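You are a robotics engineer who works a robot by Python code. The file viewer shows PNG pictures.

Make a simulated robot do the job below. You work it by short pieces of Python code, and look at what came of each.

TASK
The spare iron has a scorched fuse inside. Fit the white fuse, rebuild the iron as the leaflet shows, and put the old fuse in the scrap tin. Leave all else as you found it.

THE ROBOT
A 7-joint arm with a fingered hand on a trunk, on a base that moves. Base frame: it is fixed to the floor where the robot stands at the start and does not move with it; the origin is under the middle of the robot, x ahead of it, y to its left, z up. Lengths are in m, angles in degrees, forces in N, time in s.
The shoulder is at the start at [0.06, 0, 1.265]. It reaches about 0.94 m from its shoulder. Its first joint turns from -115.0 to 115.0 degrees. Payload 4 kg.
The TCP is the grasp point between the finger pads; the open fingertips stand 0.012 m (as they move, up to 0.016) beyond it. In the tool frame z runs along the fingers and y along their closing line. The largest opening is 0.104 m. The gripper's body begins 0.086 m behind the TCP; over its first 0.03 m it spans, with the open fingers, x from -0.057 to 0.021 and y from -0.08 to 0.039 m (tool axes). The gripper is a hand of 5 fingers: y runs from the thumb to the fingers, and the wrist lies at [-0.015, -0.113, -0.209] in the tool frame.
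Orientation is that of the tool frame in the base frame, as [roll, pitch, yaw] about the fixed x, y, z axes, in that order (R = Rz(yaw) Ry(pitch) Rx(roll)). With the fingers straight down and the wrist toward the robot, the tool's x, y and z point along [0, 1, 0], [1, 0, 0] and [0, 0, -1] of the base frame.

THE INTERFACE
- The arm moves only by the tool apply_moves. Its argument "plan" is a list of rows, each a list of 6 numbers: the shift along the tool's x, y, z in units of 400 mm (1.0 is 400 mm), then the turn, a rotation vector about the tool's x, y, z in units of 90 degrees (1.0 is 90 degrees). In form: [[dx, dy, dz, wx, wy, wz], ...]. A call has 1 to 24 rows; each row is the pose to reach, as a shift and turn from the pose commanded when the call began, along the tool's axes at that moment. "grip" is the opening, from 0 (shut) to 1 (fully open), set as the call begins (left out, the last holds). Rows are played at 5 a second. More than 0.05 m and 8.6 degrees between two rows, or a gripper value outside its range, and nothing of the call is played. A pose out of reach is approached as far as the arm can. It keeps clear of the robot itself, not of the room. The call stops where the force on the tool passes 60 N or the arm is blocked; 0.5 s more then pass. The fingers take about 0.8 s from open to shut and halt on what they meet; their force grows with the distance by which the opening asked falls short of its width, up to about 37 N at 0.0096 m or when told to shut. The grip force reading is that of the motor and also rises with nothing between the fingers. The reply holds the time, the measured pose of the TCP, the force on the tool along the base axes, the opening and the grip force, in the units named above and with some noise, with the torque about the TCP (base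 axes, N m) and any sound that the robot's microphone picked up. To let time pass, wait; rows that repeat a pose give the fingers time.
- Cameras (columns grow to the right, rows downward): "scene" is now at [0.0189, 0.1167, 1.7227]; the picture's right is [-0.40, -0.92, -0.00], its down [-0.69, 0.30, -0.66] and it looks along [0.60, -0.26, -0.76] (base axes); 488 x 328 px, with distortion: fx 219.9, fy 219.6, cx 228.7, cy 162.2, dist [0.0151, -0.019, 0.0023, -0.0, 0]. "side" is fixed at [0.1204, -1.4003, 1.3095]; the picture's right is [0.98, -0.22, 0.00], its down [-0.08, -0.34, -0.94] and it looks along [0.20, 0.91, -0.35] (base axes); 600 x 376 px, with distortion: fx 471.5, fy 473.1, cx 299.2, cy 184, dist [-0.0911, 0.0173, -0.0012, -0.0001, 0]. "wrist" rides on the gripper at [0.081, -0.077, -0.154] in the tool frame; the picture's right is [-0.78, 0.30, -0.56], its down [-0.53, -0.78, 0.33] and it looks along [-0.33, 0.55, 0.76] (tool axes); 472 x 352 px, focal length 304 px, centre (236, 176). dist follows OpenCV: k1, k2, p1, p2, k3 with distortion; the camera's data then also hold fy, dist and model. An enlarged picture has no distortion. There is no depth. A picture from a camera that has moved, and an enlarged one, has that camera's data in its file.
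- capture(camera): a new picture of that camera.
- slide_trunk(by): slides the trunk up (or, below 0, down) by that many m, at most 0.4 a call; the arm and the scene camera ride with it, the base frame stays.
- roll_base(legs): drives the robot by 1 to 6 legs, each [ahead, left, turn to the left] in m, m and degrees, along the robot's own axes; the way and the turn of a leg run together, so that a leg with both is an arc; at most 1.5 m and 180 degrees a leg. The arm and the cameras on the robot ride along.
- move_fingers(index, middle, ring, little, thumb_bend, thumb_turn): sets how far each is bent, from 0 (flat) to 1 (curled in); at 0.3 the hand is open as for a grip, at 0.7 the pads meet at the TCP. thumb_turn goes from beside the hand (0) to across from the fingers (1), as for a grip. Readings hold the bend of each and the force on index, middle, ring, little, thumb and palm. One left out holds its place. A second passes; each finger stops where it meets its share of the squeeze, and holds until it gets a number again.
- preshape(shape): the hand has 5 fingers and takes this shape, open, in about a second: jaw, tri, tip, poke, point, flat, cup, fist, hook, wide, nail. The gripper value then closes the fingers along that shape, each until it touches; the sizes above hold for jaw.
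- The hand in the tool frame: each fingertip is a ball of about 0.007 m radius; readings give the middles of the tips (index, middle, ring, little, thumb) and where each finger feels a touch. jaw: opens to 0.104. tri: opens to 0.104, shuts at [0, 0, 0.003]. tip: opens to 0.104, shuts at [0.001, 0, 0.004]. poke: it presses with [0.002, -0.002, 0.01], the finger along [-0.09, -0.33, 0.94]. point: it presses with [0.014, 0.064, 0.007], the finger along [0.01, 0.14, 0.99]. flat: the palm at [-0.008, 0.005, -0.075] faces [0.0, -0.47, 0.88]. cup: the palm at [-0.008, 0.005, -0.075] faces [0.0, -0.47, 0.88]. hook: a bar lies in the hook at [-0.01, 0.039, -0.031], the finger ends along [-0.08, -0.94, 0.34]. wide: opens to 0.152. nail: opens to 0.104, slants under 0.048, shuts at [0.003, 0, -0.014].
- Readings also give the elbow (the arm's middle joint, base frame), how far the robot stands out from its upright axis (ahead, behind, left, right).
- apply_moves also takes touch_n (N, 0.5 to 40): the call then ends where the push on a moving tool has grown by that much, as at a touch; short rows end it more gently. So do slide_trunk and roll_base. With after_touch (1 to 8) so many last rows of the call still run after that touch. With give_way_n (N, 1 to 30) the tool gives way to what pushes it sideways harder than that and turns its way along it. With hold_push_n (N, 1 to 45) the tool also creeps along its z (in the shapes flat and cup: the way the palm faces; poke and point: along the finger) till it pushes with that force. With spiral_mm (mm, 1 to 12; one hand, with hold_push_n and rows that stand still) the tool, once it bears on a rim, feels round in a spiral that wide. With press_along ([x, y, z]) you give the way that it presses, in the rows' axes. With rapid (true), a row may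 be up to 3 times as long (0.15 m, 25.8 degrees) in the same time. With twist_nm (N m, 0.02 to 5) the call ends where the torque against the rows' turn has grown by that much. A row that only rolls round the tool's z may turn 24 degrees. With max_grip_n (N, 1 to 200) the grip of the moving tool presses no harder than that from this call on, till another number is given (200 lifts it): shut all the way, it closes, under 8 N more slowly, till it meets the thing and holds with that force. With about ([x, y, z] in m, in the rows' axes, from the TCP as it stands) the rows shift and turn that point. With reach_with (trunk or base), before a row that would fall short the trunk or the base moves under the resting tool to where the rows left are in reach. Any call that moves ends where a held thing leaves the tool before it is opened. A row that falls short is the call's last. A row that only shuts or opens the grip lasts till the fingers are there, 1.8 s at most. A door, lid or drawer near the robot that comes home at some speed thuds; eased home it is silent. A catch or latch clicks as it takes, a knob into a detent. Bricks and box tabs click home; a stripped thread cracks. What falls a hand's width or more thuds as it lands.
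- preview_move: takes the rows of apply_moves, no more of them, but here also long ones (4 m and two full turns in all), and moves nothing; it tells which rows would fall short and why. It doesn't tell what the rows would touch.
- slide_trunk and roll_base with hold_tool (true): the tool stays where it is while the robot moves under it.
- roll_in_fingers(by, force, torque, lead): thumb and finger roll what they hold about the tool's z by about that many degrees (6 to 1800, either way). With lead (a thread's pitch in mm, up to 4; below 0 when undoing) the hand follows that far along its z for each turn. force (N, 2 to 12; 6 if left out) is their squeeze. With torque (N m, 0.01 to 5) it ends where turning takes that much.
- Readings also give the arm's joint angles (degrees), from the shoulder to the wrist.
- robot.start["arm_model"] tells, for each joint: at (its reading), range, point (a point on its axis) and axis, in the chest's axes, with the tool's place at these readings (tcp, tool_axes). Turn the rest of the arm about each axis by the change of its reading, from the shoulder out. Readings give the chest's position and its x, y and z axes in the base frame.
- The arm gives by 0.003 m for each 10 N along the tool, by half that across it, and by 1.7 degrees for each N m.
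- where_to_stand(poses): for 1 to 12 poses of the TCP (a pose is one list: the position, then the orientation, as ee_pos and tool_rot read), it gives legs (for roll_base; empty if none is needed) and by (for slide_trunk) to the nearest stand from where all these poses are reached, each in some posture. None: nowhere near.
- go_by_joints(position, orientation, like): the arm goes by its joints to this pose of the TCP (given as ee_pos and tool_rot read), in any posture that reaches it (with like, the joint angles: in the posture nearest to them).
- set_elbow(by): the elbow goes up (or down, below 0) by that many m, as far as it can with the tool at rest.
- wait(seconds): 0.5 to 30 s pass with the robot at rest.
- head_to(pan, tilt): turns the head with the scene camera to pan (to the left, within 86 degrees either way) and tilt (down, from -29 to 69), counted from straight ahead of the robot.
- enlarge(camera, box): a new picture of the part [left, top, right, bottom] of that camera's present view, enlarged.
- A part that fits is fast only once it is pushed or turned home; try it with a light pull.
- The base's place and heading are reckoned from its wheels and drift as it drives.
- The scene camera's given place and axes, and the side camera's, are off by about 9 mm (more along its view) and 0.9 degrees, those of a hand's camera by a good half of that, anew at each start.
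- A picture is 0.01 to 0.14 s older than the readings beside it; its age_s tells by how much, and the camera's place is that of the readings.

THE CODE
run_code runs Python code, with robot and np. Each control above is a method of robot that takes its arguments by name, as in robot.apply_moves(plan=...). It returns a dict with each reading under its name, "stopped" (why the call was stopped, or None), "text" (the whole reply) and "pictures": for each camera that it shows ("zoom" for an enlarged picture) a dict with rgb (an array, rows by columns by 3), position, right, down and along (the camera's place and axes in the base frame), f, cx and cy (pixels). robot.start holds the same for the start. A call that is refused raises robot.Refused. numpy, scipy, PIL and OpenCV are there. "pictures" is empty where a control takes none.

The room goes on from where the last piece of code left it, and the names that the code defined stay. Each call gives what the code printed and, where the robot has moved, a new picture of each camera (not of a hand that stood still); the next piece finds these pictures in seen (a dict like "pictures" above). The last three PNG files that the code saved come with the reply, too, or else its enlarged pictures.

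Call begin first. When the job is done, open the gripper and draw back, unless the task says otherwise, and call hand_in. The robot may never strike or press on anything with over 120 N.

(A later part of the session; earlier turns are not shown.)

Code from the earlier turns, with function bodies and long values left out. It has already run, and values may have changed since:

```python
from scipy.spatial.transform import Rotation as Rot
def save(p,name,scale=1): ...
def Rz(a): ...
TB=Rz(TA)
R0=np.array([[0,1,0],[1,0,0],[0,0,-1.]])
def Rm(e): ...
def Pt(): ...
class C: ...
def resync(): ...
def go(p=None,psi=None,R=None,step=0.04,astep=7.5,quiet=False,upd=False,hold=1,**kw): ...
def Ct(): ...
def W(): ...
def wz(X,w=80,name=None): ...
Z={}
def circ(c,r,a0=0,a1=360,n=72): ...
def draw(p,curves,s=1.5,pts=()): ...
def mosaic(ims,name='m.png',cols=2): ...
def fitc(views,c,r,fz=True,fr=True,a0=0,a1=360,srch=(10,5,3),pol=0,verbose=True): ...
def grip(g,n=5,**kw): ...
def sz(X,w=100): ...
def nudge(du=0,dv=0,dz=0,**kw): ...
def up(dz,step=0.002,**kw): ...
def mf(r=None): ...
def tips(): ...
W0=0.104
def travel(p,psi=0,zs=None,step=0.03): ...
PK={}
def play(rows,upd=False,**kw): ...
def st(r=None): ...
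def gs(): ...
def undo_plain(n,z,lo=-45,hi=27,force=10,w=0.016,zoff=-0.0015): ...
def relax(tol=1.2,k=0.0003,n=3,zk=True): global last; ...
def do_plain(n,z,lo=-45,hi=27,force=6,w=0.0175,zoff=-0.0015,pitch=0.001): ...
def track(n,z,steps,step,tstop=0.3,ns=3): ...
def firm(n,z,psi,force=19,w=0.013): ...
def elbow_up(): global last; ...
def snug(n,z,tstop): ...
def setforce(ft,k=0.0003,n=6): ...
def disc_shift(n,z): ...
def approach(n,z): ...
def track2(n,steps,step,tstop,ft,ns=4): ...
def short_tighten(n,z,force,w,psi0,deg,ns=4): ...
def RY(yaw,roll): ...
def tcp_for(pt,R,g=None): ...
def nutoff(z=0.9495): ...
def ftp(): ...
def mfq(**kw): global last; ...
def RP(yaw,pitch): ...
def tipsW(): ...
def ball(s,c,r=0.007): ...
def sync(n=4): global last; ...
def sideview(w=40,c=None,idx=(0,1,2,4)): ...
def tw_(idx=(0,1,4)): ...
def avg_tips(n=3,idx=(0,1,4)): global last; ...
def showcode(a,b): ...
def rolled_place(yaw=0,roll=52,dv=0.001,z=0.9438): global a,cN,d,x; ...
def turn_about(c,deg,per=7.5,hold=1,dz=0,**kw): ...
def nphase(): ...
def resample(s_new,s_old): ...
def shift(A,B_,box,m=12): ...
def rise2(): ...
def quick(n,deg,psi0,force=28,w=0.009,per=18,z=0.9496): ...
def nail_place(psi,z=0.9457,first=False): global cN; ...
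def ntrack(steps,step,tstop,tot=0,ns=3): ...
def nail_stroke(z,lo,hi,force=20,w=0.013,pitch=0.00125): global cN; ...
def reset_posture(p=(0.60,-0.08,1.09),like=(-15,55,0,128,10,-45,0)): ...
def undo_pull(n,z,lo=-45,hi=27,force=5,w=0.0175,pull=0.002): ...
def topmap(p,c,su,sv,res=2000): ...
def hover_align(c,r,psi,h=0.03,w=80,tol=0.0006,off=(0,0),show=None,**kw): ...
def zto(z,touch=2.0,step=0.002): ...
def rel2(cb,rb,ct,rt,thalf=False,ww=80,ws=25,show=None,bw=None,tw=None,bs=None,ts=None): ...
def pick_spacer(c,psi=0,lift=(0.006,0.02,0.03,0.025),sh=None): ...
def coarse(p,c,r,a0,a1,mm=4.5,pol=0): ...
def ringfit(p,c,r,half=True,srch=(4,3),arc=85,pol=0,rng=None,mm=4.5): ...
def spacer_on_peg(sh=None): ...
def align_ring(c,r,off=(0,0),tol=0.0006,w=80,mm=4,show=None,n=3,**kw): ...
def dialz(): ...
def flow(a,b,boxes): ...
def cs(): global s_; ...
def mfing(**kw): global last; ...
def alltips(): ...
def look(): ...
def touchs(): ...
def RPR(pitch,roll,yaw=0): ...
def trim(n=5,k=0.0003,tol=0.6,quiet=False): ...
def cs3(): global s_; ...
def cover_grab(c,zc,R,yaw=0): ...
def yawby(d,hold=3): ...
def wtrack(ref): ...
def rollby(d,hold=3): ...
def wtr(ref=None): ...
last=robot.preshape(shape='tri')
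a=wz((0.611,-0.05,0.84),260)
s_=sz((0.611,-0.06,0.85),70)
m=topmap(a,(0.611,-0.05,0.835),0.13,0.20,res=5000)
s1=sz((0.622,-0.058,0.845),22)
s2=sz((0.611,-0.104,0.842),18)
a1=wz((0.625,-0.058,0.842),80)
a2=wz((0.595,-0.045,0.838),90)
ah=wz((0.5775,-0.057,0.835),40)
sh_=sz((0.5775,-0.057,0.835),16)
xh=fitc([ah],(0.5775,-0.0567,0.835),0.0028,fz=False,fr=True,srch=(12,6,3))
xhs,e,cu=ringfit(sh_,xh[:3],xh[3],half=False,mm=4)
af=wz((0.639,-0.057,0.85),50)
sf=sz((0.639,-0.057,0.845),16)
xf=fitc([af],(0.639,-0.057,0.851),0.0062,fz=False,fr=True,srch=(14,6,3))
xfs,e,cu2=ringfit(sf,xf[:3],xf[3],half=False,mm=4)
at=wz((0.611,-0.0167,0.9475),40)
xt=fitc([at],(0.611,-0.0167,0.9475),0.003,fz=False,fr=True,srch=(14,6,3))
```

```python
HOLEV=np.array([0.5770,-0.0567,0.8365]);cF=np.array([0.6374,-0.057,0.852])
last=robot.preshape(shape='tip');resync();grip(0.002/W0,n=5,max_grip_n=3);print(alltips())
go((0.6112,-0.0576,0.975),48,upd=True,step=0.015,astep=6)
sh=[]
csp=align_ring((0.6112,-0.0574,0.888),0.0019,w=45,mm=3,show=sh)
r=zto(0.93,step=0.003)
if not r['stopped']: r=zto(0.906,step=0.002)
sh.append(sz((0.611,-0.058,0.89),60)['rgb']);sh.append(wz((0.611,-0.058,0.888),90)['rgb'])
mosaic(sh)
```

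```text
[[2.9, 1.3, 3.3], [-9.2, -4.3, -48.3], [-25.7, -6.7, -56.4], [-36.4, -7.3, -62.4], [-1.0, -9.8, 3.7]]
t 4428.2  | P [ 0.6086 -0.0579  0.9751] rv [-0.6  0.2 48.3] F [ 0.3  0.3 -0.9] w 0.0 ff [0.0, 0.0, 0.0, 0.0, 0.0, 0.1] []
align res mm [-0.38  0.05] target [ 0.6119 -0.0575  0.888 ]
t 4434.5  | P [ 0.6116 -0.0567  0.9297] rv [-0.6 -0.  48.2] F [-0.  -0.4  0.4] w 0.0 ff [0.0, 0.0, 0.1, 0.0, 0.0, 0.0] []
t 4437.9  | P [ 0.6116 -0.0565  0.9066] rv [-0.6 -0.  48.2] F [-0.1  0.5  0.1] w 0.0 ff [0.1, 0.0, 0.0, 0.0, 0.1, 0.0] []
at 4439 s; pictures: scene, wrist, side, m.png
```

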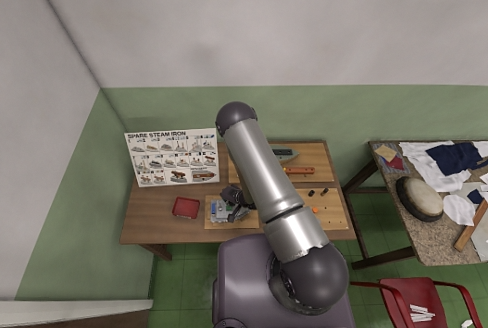

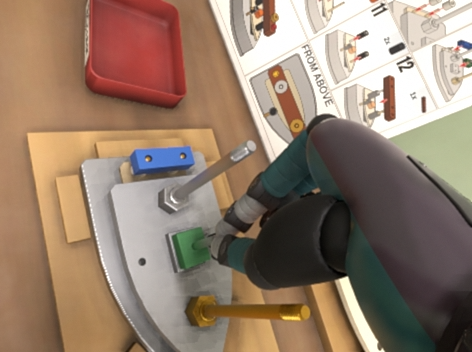

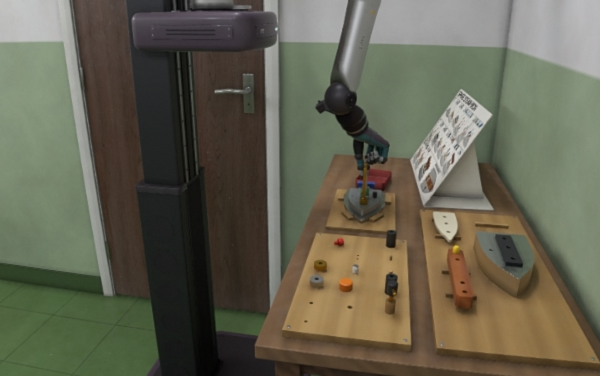

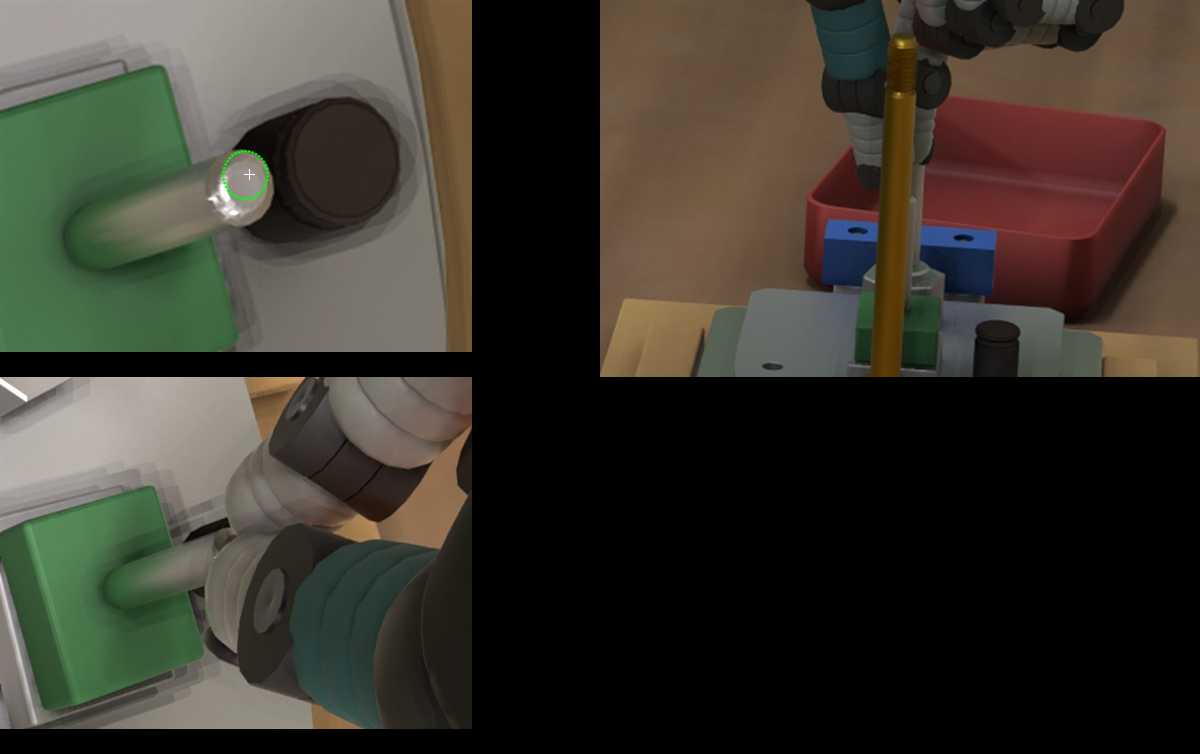

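```python
grip(0.016/W0,n=5,max_grip_n=5);print(tips())
csp=align_ring(csp,0.0019,w=45,mm=2,off=(0.0007,-0.0005))
r=zto(0.886,step=0.002)
sT0=sz((0.615,-0.058,0.85),25)
grip(0.003/W0,n=7,max_grip_n=6);gs();print(touchs())
P0=Pt().copy()
TB_=(385,150,410,215)
for k in range(3):
    nudge(0,0,-0.0012,hold=3);s_=sz((0.615,-0.058,0.85),25);print((Pt()-P0).round(4),mf(),last['finger forces'],last.get('heard'))
    if mf()[2]>6: break
mosaic([sT0['rgb'],s_['rgb'],wz((0.611,-0.058,0.88),90)['rgb']])
```

```text
[[-0.6, 14.9, 5.0], [-9.0, -3.7, -47.0], [0.1, -16.3, 2.9]]
align res mm [-0.09  0.61] target [ 0.6116 -0.0573  0.888 ]
t 4447.4  | P [ 0.6126 -0.0582  0.8856] rv [-0.6 -0.  48.2] F [ 0.1 -0.6  0. ] w 0.0173 ff [0.0, 0.1, 0.0, 0.0, 0.0, 0.1] []
w 0.0062 ff [3.6, 0.0, 0.0, 0.0, 3.7, 0.0] F [ 0.08 -0.06  0.17] [[0.9, 7.0, 2.8], [-9.5, -3.4, -56.2], [-0.1, -9.3, 2.1]]
['touch: [[0.0021, 0.0021, 0.0032], -, -, -, [0.0019, -0.002, 0.0016]]']
[0.0001 0.     0.0003] [ 0.03 -0.39  2.09] [4.5, 0.0, 0.0, 0.0, 5.0, 0.0] None
HEARD snap
[ 0.0002  0.0001 -0.0001] [ 0.15 -0.61  3.79] [4.8, 0.1, 0.0, 0.1, 5.1, 0.0] snap
[ 0.0006 -0.0001 -0.0016] [ 0.22 -1.46  6.3 ] [4.6, 0.0, 0.0, 0.1, 6.2, 0.0] None
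at 4453 s; pictures: scene, wrist, side, m.png
```

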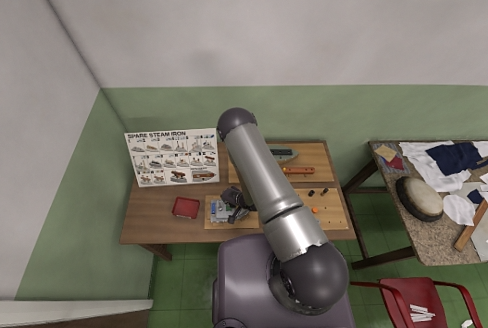

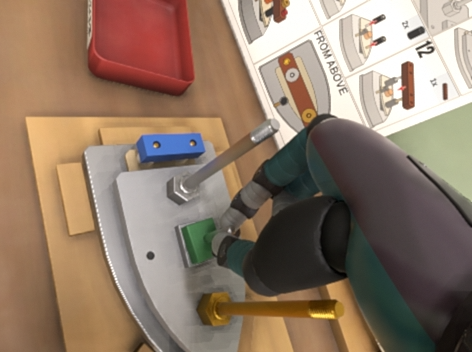

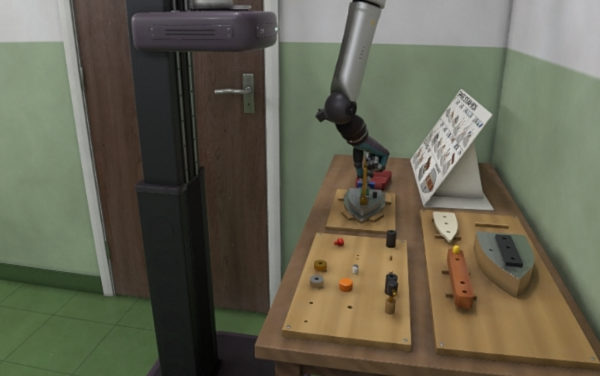

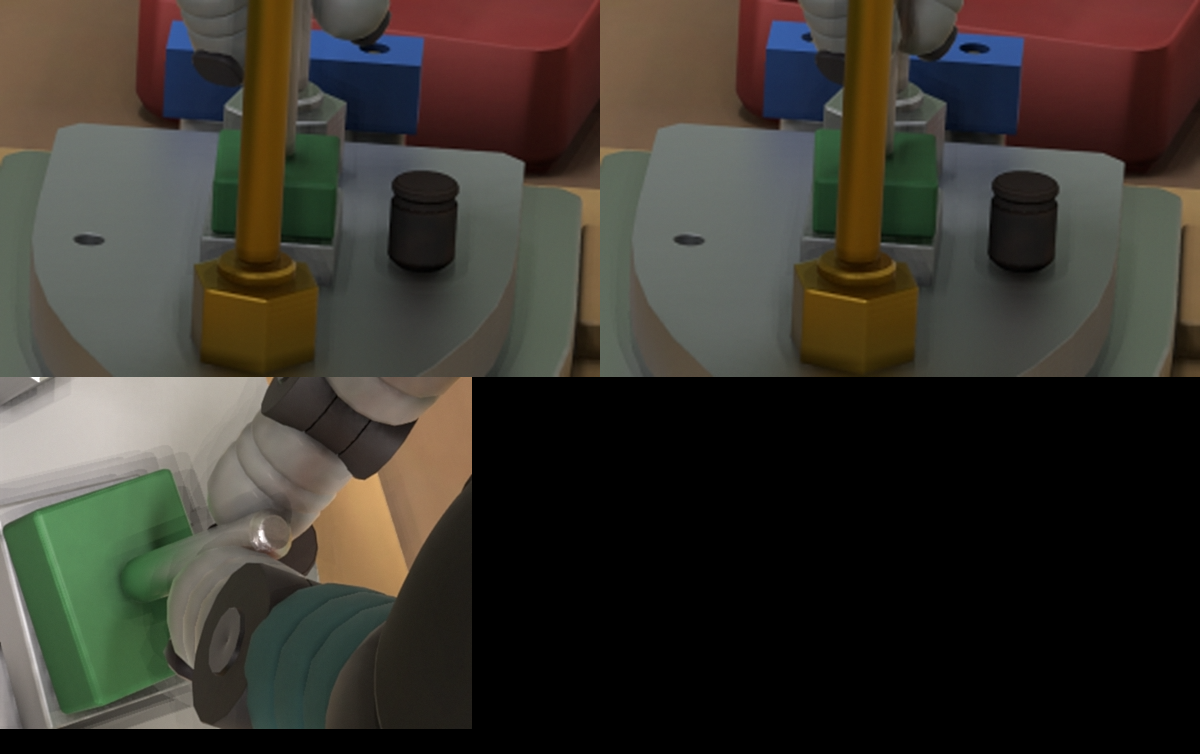

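```python
nudge(0,0,0.0015,hold=2);print(mf())
grip(0.018/W0,n=6);print(last.get('heard'),mf())
up(0.03,step=0.004,touch_n=3);up(0.07,step=0.01)
travel((0.6139,-0.4113,0.90),30,zs=0.99)
a=wz((0.6139,-0.4113,0.825),60);s_=sz((0.6139,-0.4113,0.822),18)
Z['wf_w']=a;Z['wf_s']=s_
mosaic([a['rgb'],s_['rgb']])
```

```text
[-0.08 -1.2   3.77]
None [ 0.03 -0.14  0.74]
at 4468 s; pictures: scene, wrist, side, m.png
```

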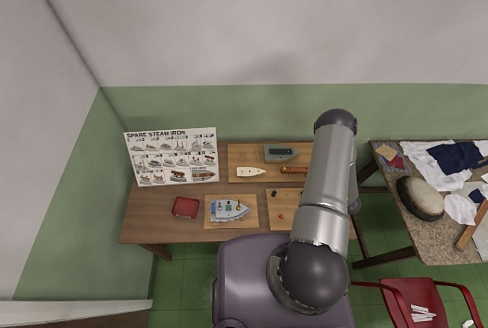

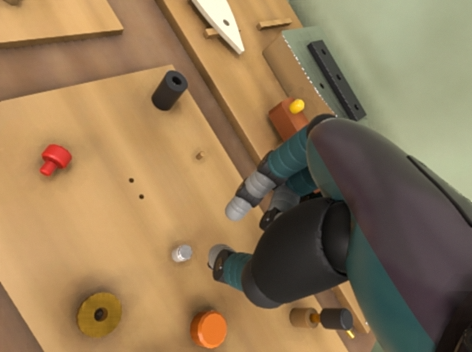

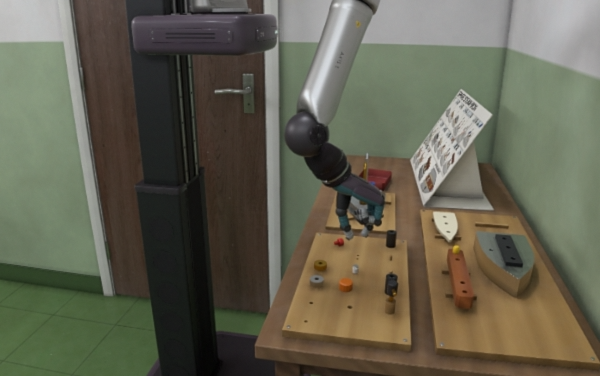

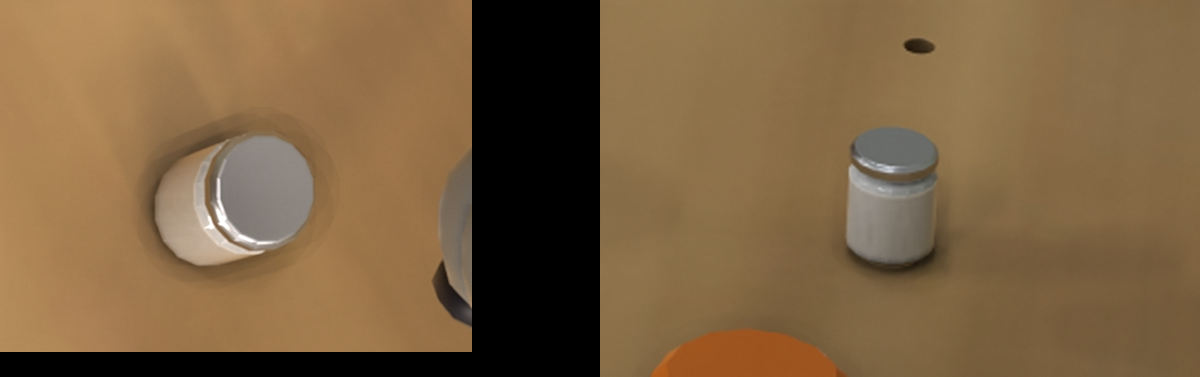

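```python
RF=TB@Rot.from_rotvec([0,6,0],degrees=True).as_matrix()@Rz(np.radians(90))@R0
grip(0.024/W0,n=3,max_grip_n=5);print(tips())
go((0.6139,-0.4113,0.99),30,step=0.02,quiet=True)
go((0.63,-0.22,0.99),60,step=0.03,astep=5,upd=True,quiet=True)
go((0.638,-0.057,0.99),R=RF,step=0.03,astep=5,upd=True)
print(last['joint angles'],last['elbow'])
GP=np.array([0.0,-0.0005,0.0035])
def pinchpt(g=None): return Pt()+TB.T@Rm(last['tool_rot'])@(GP if g is None else g)
def wring(c,r,w=50,mm=3,show=None,**kw):
    a=wz(c,w);x,e,cu=ringfit(a,c,r,half=kw.pop('half',False),mm=mm,**kw)
    gp=a['tcp']+a['R']@GP
    if show is not None: show.append(draw(a,[cu],1.0,pts=[(gp[0],gp[1],c[2])]))
    return x,(x-gp)
go(tcp_for((0.6374,-0.057,0.93),RF,GP),R=RF,step=0.012,upd=True)
r=zto(0.89,step=0.003)
sh=[];x,d=wring(cF,0.0059,show=sh);print(x,d)
sh.append(sz((0.63,-0.06,0.90),100)['rgb']);mosaic(sh)
```

```text
[[0.1, 19.6, 3.5], [-8.3, -3.9, -48.0], [-0.2, -18.7, 2.5]]
t 4474.7  | P [ 0.6373 -0.0576  0.9879] rv [ 4.2  4.9 89.9] F [-0.2  0.4 -0.4] w 0.0261 ff [0.0, 0.1, 0.1, 0.0, 0.0, 0.1] []
[-23.3, 70.2, -20.7, 102.5, -90.0, -55.9, 23.1] [0.5124, -0.2985, 1.5253]
t 4476.1  | P [ 0.6369 -0.0574  0.9339] rv [ 4.3  4.9 89.9] F [ 0.2  0.6 -0.2] w 0.0261 ff [0.0, 0.0, 0.0, 0.1, 0.0, 0.0] []
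t 4479.7  | P [ 0.6382 -0.0552  0.89  ] rv [ 4.2  4.9 89.9] F [-0.8 -0.7  0. ] w 0.0261 ff [0.1, 0.1, 0.1, 0.0, 0.0, 0.0] []
[ 0.6387 -0.056   0.852 ] [ 0.0006 -0.0005 -0.0342]
at 4480 s; pictures: scene, wrist, side, m.png
```

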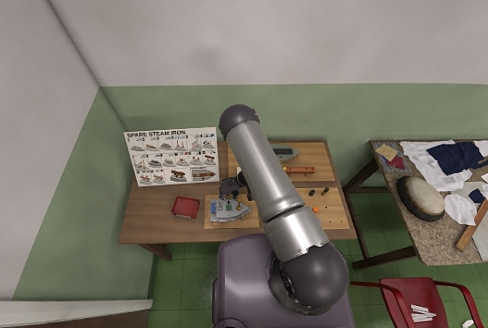

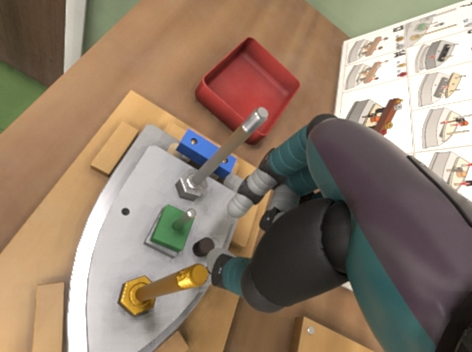

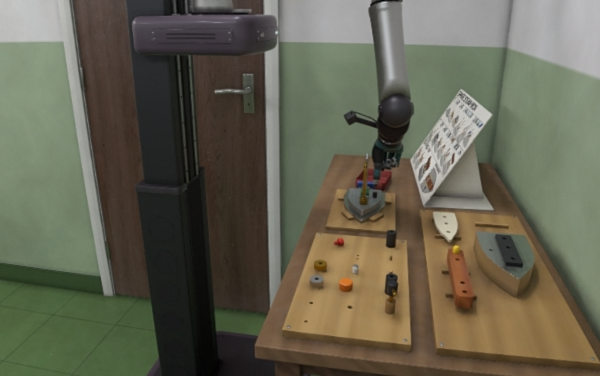

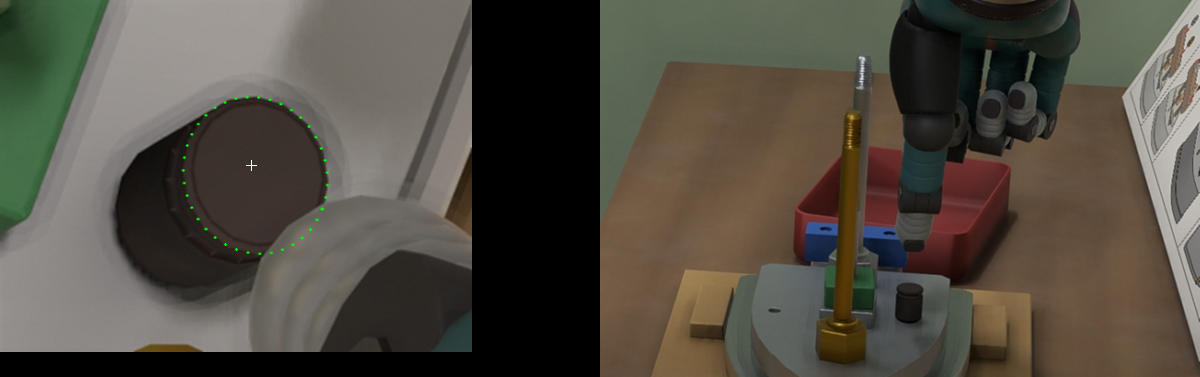

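```python
nudge(d[0]*0.8,d[1]*0.8,0)
r=zto(0.865,step=0.002)
sh=[];x,d=wring(cF,0.0059,show=sh);print(x,d)
nudge(d[0]*0.8,d[1]*0.8,0)
r=zto(0.8505,step=0.001)
x,d=wring(cF,0.0059,show=sh);print(x,d)
sh.append(sz((0.637,-0.06,0.85),30)['rgb']);sh.append(sz((0.63,-0.06,0.91),80)['rgb']);mosaic(sh)
```

```text
t 4483.4  | P [ 0.6392 -0.0563  0.8647] rv [ 4.2  4.9 89.9] F [ 0.2 -0.5  1.3] w 0.0261 ff [0.0, 0.0, 0.0, 0.1, 0.0, 0.0] []
[ 0.6386 -0.0571  0.852 ] [-0.0005 -0.0008 -0.0094]
t 4487.5  | P [ 0.6368 -0.0591  0.8512] rv [ 4.2  4.9 89.9] F [-0.4  0.7  0.2] w 0.0261 ff [0.1, 0.0, 0.1, 0.0, 0.0, 0.0] []
[ 0.6371 -0.0574  0.852 ] [-0.0003  0.0013  0.0046]
at 4488 s; pictures: scene, wrist, side, m.png
```

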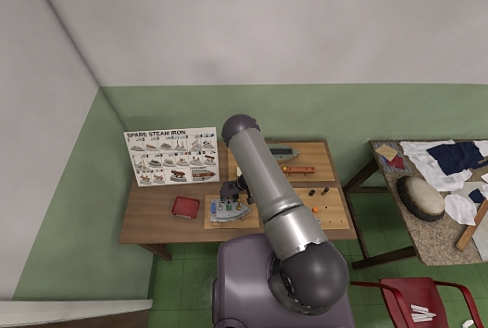

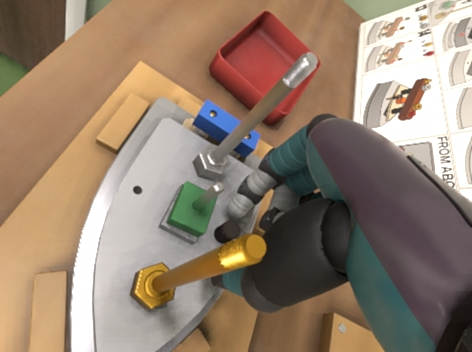

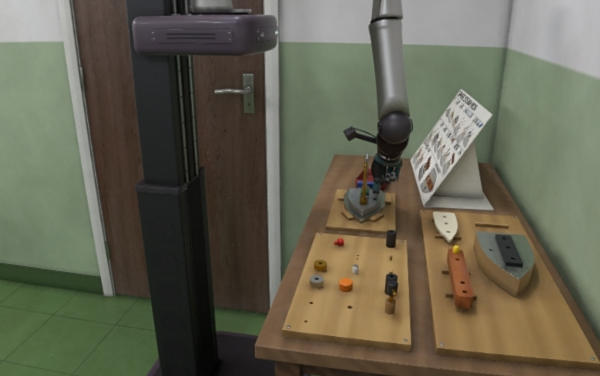

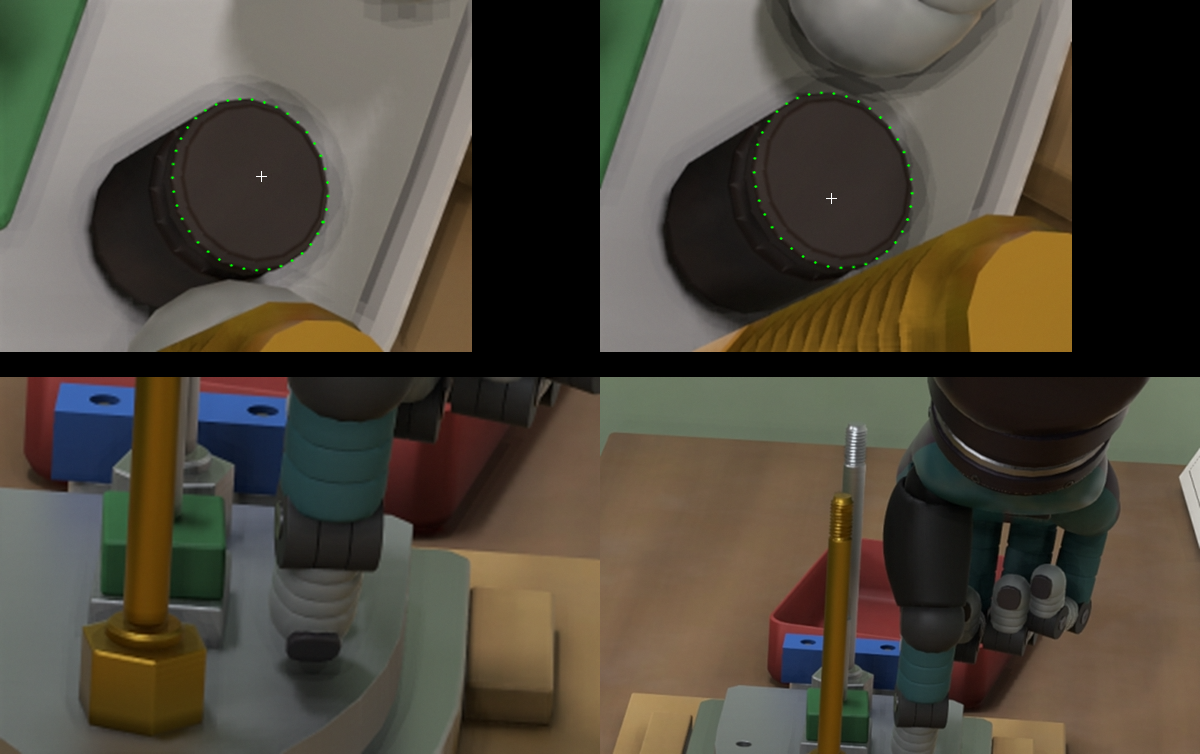

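```python
nudge(0,0.001,-0.0007,hold=2)
grip(0.015/W0,n=4,max_grip_n=4);grip(0.008/W0,n=6);gs();print(touchs())
sh=[];x,d=wring(cF,0.0059,show=sh,mm=2);print(x,d)
P0=Pt().copy();PK['fuse_home']=(P0,Ct().copy())
for k in range(3):
    r=up(0.001,step=0.0005);print((Pt()-P0).round(4),mf(),last['finger forces'],r.get('heard'))
    if r.get('heard'): break
sh.append(wz(cF,50)['rgb']);mosaic(sh)
```

```text
w 0.009 ff [2.6, 0.0, 0.1, 0.0, 3.1, 0.1] F [ 0.11 -0.42  0.17] [[0.4, 10.0, 4.1], [-8.4, -3.3, -54.2], [-0.8, -12.6, 2.9]]
['touch: [[-0.0001, 0.0053, 0.0041], -, -, -, [0.0011, -0.0075, 0.003]]']
[ 0.6384 -0.0562  0.852 ] [-0.0003 -0.0002  0.0053]
[-0.0009  0.0009  0.    ] [ 0.31 -1.01 -1.38] [2.3, 0.1, 0.1, 0.0, 3.3, 0.1] None
[-0.0009  0.0007  0.0004] [ 0.18 -0.92 -2.15] [2.4, 0.0, 0.0, 0.1, 2.8, 0.0] None
[-0.0018  0.0012  0.0013] [ 0.05 -0.02 -3.11] [2.5, 0.1, 0.0, 0.1, 2.7, 0.0] None
at 4495 s; pictures: scene, wrist, side, m.png
```

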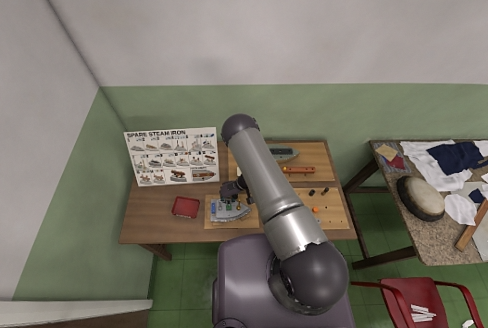

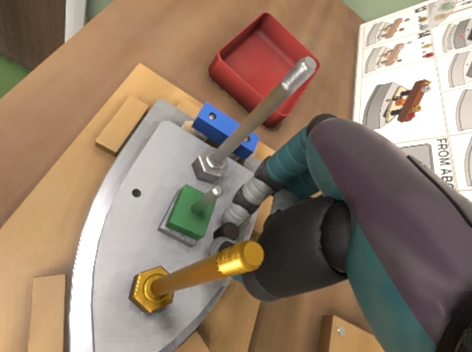

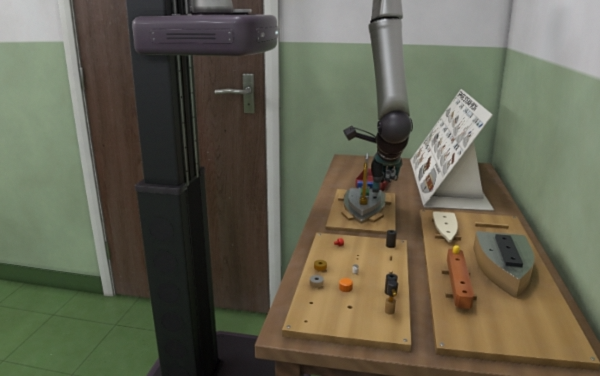

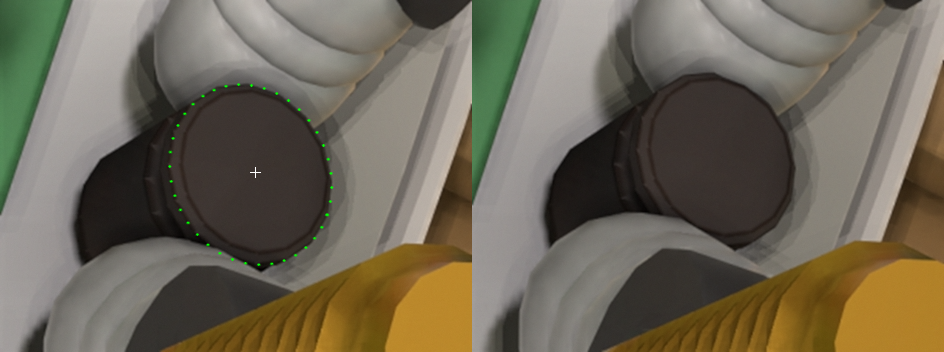

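```python
nudge(0,0,-0.003,step=0.001,hold=2);grip(0.014/W0,n=4)
sh=[];x,d=wring(cF,0.0059,show=sh,mm=2);print(x,d)
nudge(d[0]*0.7,d[1]*0.7+0.0005,-0.0005,hold=2)
grip(0.008/W0,n=5,max_grip_n=8);grip(0.004/W0,n=6);gs();print(touchs())
x,d=wring(cF,0.0059,show=sh,mm=2);print(x,d)
P0=Pt().copy()
for k in range(5):
    r=up(0.001,step=0.0005);print((Pt()-P0).round(4),mf(),last['finger forces'],r.get('heard'))
    if r.get('heard'): break
sh.append(wz(cF,50)['rgb']);mosaic(sh,cols=3)
```

```text
[ 0.6376 -0.0558  0.852 ] [-0.0001  0.0003  0.0063]
w 0.0104 ff [5.6, 0.1, 0.1, 0.0, 6.8, 0.0] F [ 0.07 -1.33  0.05] [[1.0, 10.0, 2.6], [-8.9, -3.0, -58.2], [0.2, -12.4, 3.3]]
['touch: [[-0.0006, 0.0047, 0.0031], -, -, -, [-0.0002, -0.0074, 0.0027]]']
[ 0.6381 -0.0561  0.852 ] [0.0004 0.0003 0.0061]
[-0.      0.0003  0.0005] [ 0.46 -1.87  0.51] [5.0, 0.1, 0.1, 0.0, 6.9, 0.0] None
[0.0014 0.002  0.    ] [ 0.15 -1.26 -1.09] [5.4, 0.0, 0.1, 0.0, 6.6, 0.0] None
[0.0014 0.0024 0.0005] [ 0.31 -1.66 -2.79] [5.1, 0.1, 0.1, 0.0, 6.2, 0.0] None
[0.0014 0.0024 0.0005] [ 0.03 -1.32 -3.13] [5.0, 0.0, 0.0, 0.0, 6.2, 0.0] None
[-0.0001  0.0007  0.0036] [ 0.32 -0.76 -5.75] [5.2, 0.1, 0.0, 0.1, 5.6, 0.1] None
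at 4507 s; pictures: scene, wrist, side, m.png
```

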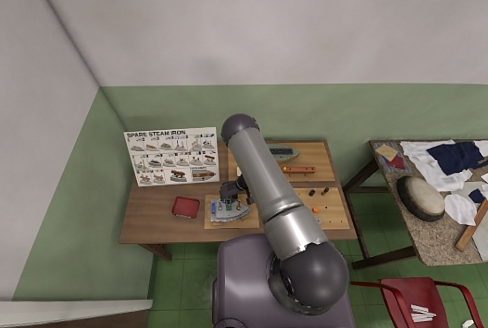

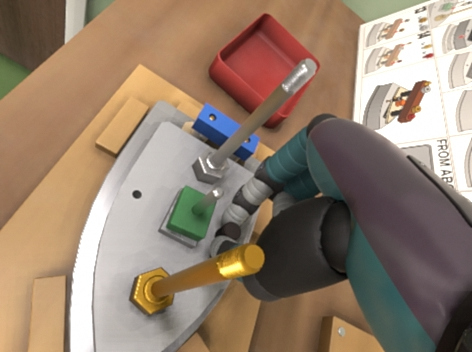

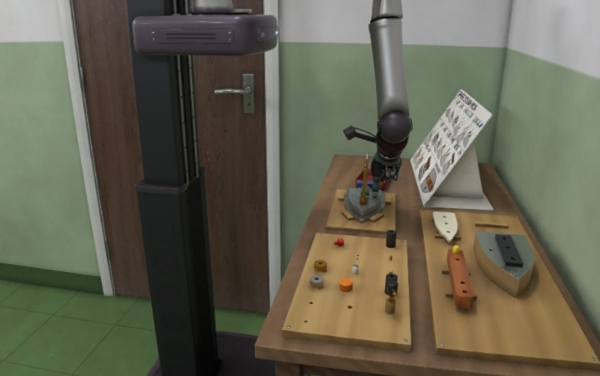

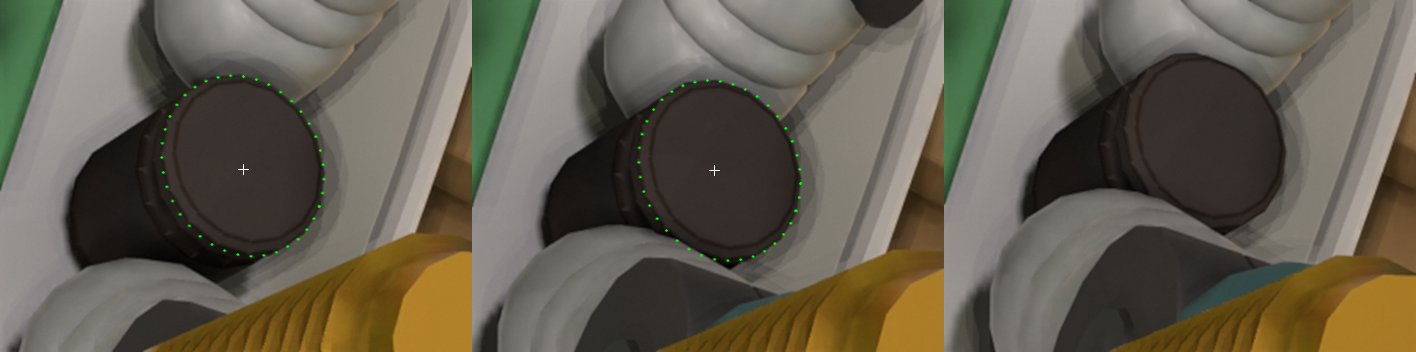

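```python
def fuse_rise(show=None):
    # fuse top relative to the valve hole (same picture pose), expressed as rise
    a=wz(cF,50);x,e,cu=ringfit(a,cF,0.0059,half=False,mm=3)
    b=wz(HOLEV,40);h,e2,cu2=ringfit(b,HOLEV,0.0029,half=False,mm=3)
    if show is not None: show.append(draw(a,[cu],1.0))
    d=(x-cF)[:2]-(h-HOLEV)[:2];c=(cF-a['position']);k=c[:2]/-c[2]
    return (d@k/(k@k)*1000).round(2),(d@np.array([-k[1],k[0]])/np.linalg.norm(k)*1000).round(2)
sh=[];print(fuse_rise(sh),mf(),touchs())
r=up(0.001,step=0.0005);print((Pt()-P0).round(4),mf(),last['finger forces'],r.get('heard'),fuse_rise(sh),touchs())
sh.append(sz((0.637,-0.06,0.845),20)['rgb']);mosaic(sh,cols=3)
```

```text
(np.float64(3.45), np.float64(1.23)) [ 0.32 -0.76 -5.75] ['touch: [[-0.0007, 0.0063, 0.0029], -, -, -, [0.0003, -0.0066, 0.0025]]']
[0.0013 0.0009 0.0032] [-0.28 -0.92 -5.75] [5.2, 0.0, 0.1, 0.0, 5.8, 0.0] None (np.float64(4.75), np.float64(1.07)) ['touch: [[0.0001, 0.006, 0.0029], -, -, -, [0.0001, -0.0068, 0.0036]]']
at 4509 s; pictures: scene, wrist, side, m.png
```

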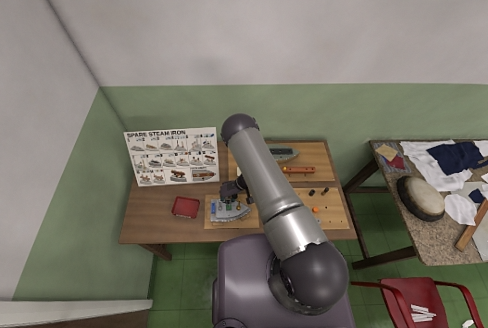

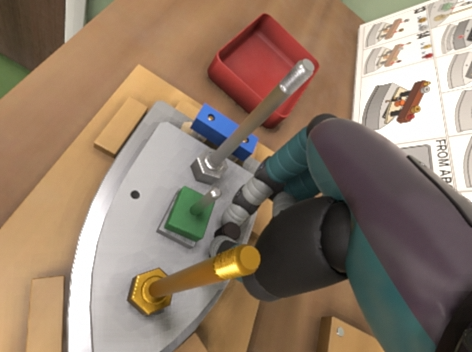

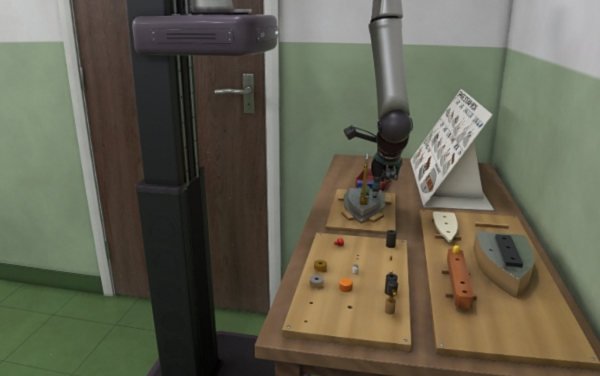

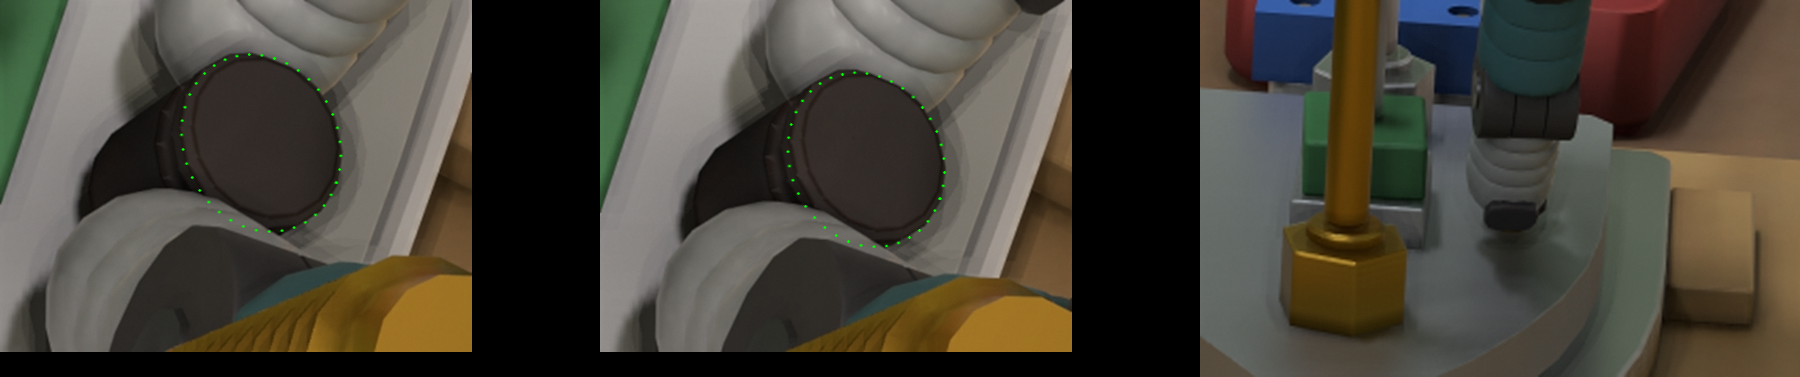

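```python
sh=[]
for k in range(5):
    r=up(0.001,step=0.0005);print((Pt()-P0).round(4),mf(),last['finger forces'],r.get('heard'),fuse_rise())
    if r.get('heard') or (mf() is not None and mf()[2]>-1.5): break
grip(0.0075/W0,n=3,max_grip_n=4);gs()
print(fuse_rise(sh),touchs())
sh.append(sz((0.637,-0.06,0.845),20)['rgb']);mosaic(sh,cols=3)
```

```text
[0.0001 0.0011 0.0055] [ 0.06 -0.76 -6.13] [5.2, 0.0, 0.1, 0.1, 5.6, 0.0] None (np.float64(5.91), np.float64(0.76))
[0.0021 0.001  0.0073] [-0.24 -0.96 -5.18] [5.2, 0.0, 0.1, 0.0, 6.0, 0.0] None (np.float64(6.61), np.float64(1.92))
HEARD pop
[0.0006 0.0003 0.0092] [-0.06  0.33 -0.11] [6.2, 0.0, 0.0, 0.0, 6.1, 0.0] pop (np.float64(-3.86), np.float64(0.4))
w 0.0096 ff [3.2, 0.0, 0.0, 0.0, 2.8, 0.0] F [-0.25  0.47  0.13] [[1.0, 11.3, 3.4], [-8.2, -2.7, -56.3], [-0.4, -12.1, 1.5]]
(np.float64(-3.82), np.float64(0.65)) ['touch: [[-0.0001, 0.0062, 0.0038], -, -, -, [0.0008, -0.0061, 0.0031]]']
at 4513 s; pictures: scene, wrist, side, m.png
```

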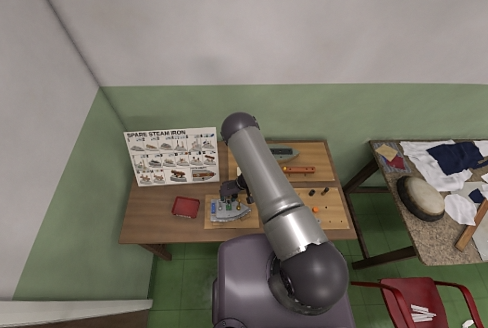

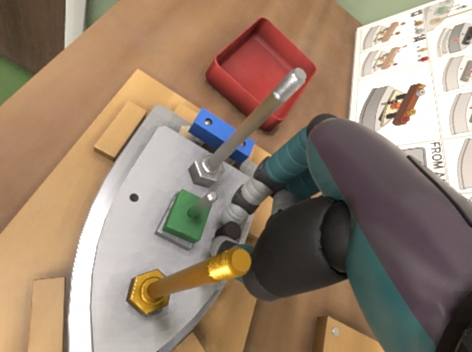

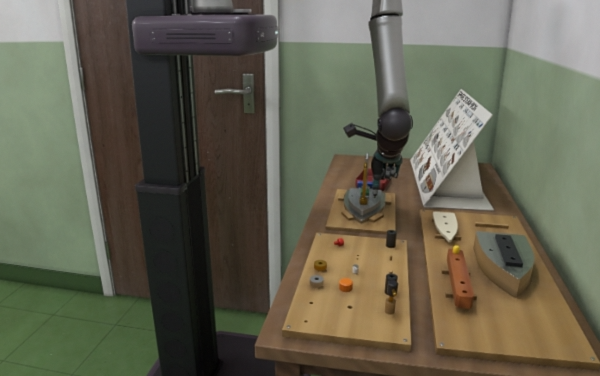

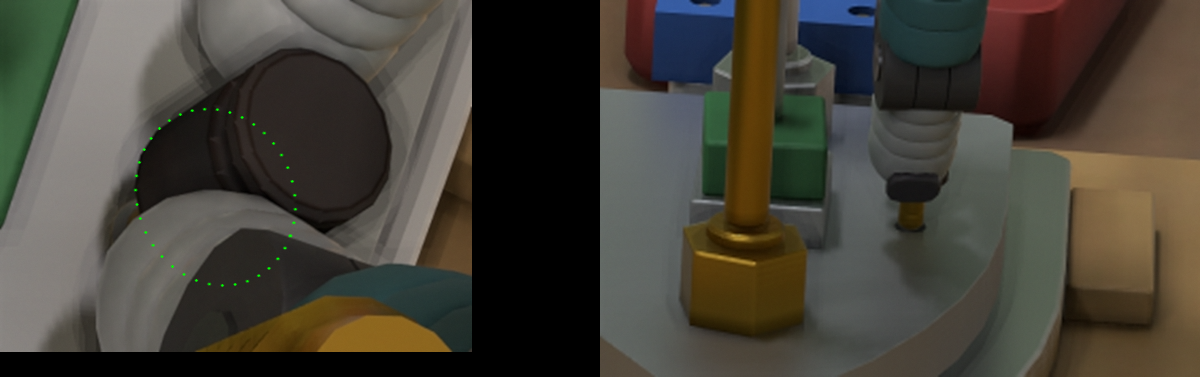

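```python
PK['fuse_pop']=(Pt().copy(),Ct().copy())
r=up(0.008,step=0.001,touch_n=2)
Z['fuse_al_w']=wz((0.6374,-0.057,0.846),60);Z['fuse_al_s']=sz((0.637,-0.06,0.845),20);PK['fuse_al']=(Pt().copy(),Ct().copy())
print(Pt(),touchs())
r=up(0.02,step=0.002,touch_n=2)
Z['fuse_al_w2']=wz((0.6374,-0.057,0.853),80);Z['fuse_al_s2']=sz((0.637,-0.06,0.853),24)
a=wz((0.6374,-0.057,0.8365),40)
xs=fitc([a],(0.6374,-0.057,0.8365),0.0029,fz=False,fr=True,srch=(20,6,3))
mosaic([Z['fuse_al_w']['rgb'],Z['fuse_al_s']['rgb'],Z['fuse_al_w2']['rgb'],Z['fuse_al_s2']['rgb']])
```

```text
[ 0.6391 -0.0546  0.8668] ['touch: [[-0.0001, 0.0064, 0.0032], -, -, -, [-0.0004, -0.0055, 0.0029]]']
fit [ 0.6382 -0.0559  0.8365  0.0029] med res mm 0.034 72
at 4519 s; pictures: scene, wrist, side, m.png
```

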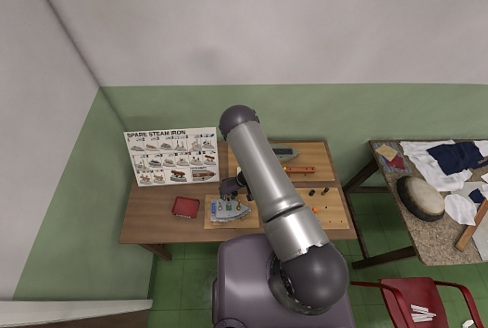

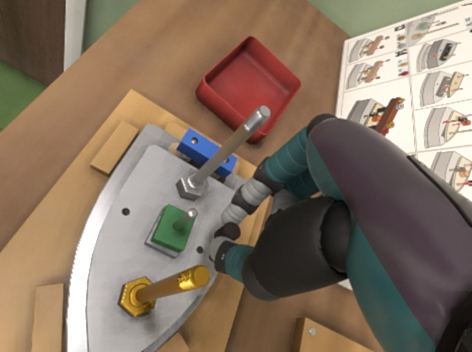

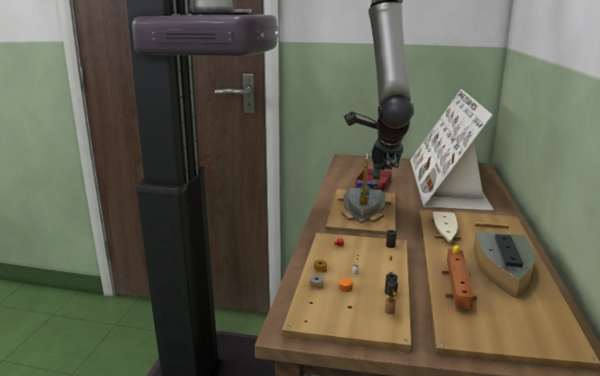

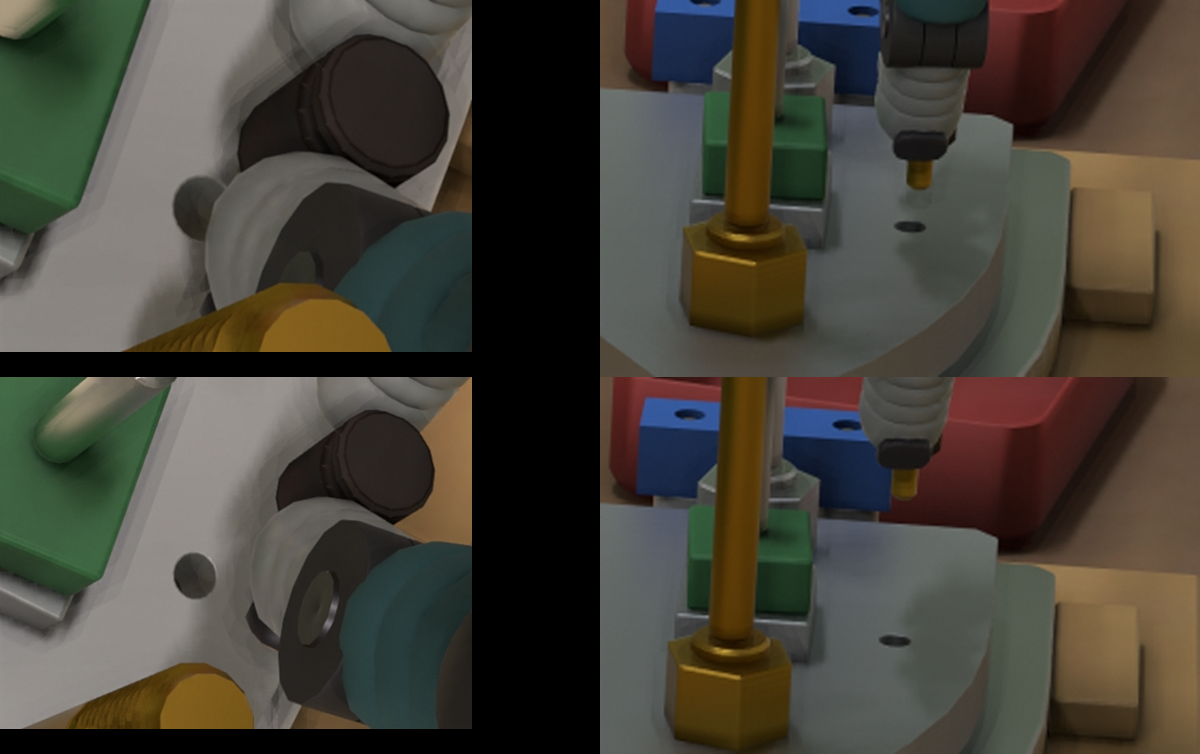

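```python
def RFy(d): return TB@Rz(np.radians(d))@TB.T@RF
SOCKF=np.array([0.6378,-0.0564,0.8365])
up(0.10,step=0.008)
h4=np.array([0.5434,-0.534,0.8137])
R45=RFy(-45)
go((0.60,-0.28,0.985),R=RFy(-22),step=0.025,astep=4,upd=True,quiet=True)
go(tcp_for((h4[0],h4[1],0.93),R45,GP),R=R45,step=0.025,astep=4,upd=True,quiet=True)
go(tcp_for((h4[0],h4[1],0.848),R45,GP),R=R45,step=0.012,upd=True,hold=2);gs()
a=wz(h4+[0,0,0.016],80);s_=sz(h4+[0,0,0.016],28)
mosaic([a['rgb'],s_['rgb']])
```

```text
t 4530.0  | P [ 0.5448 -0.532   0.8508] rv [ 5.7  2.3 45. ] F [0.  0.2 0.8] w 0.009 ff [2.3, 0.0, 0.1, 0.1, 2.3, 0.1] []
w 0.009 ff [2.3, 0.0, 0.1, 0.1, 2.3, 0.1] F [-0.35  0.04 -0.66] [[1.1, 10.1, 3.5], [-8.6, -4.2, -53.4], [0.4, -12.7, 2.5]]
at 4530 s; pictures: scene, wrist, side, m.png
```

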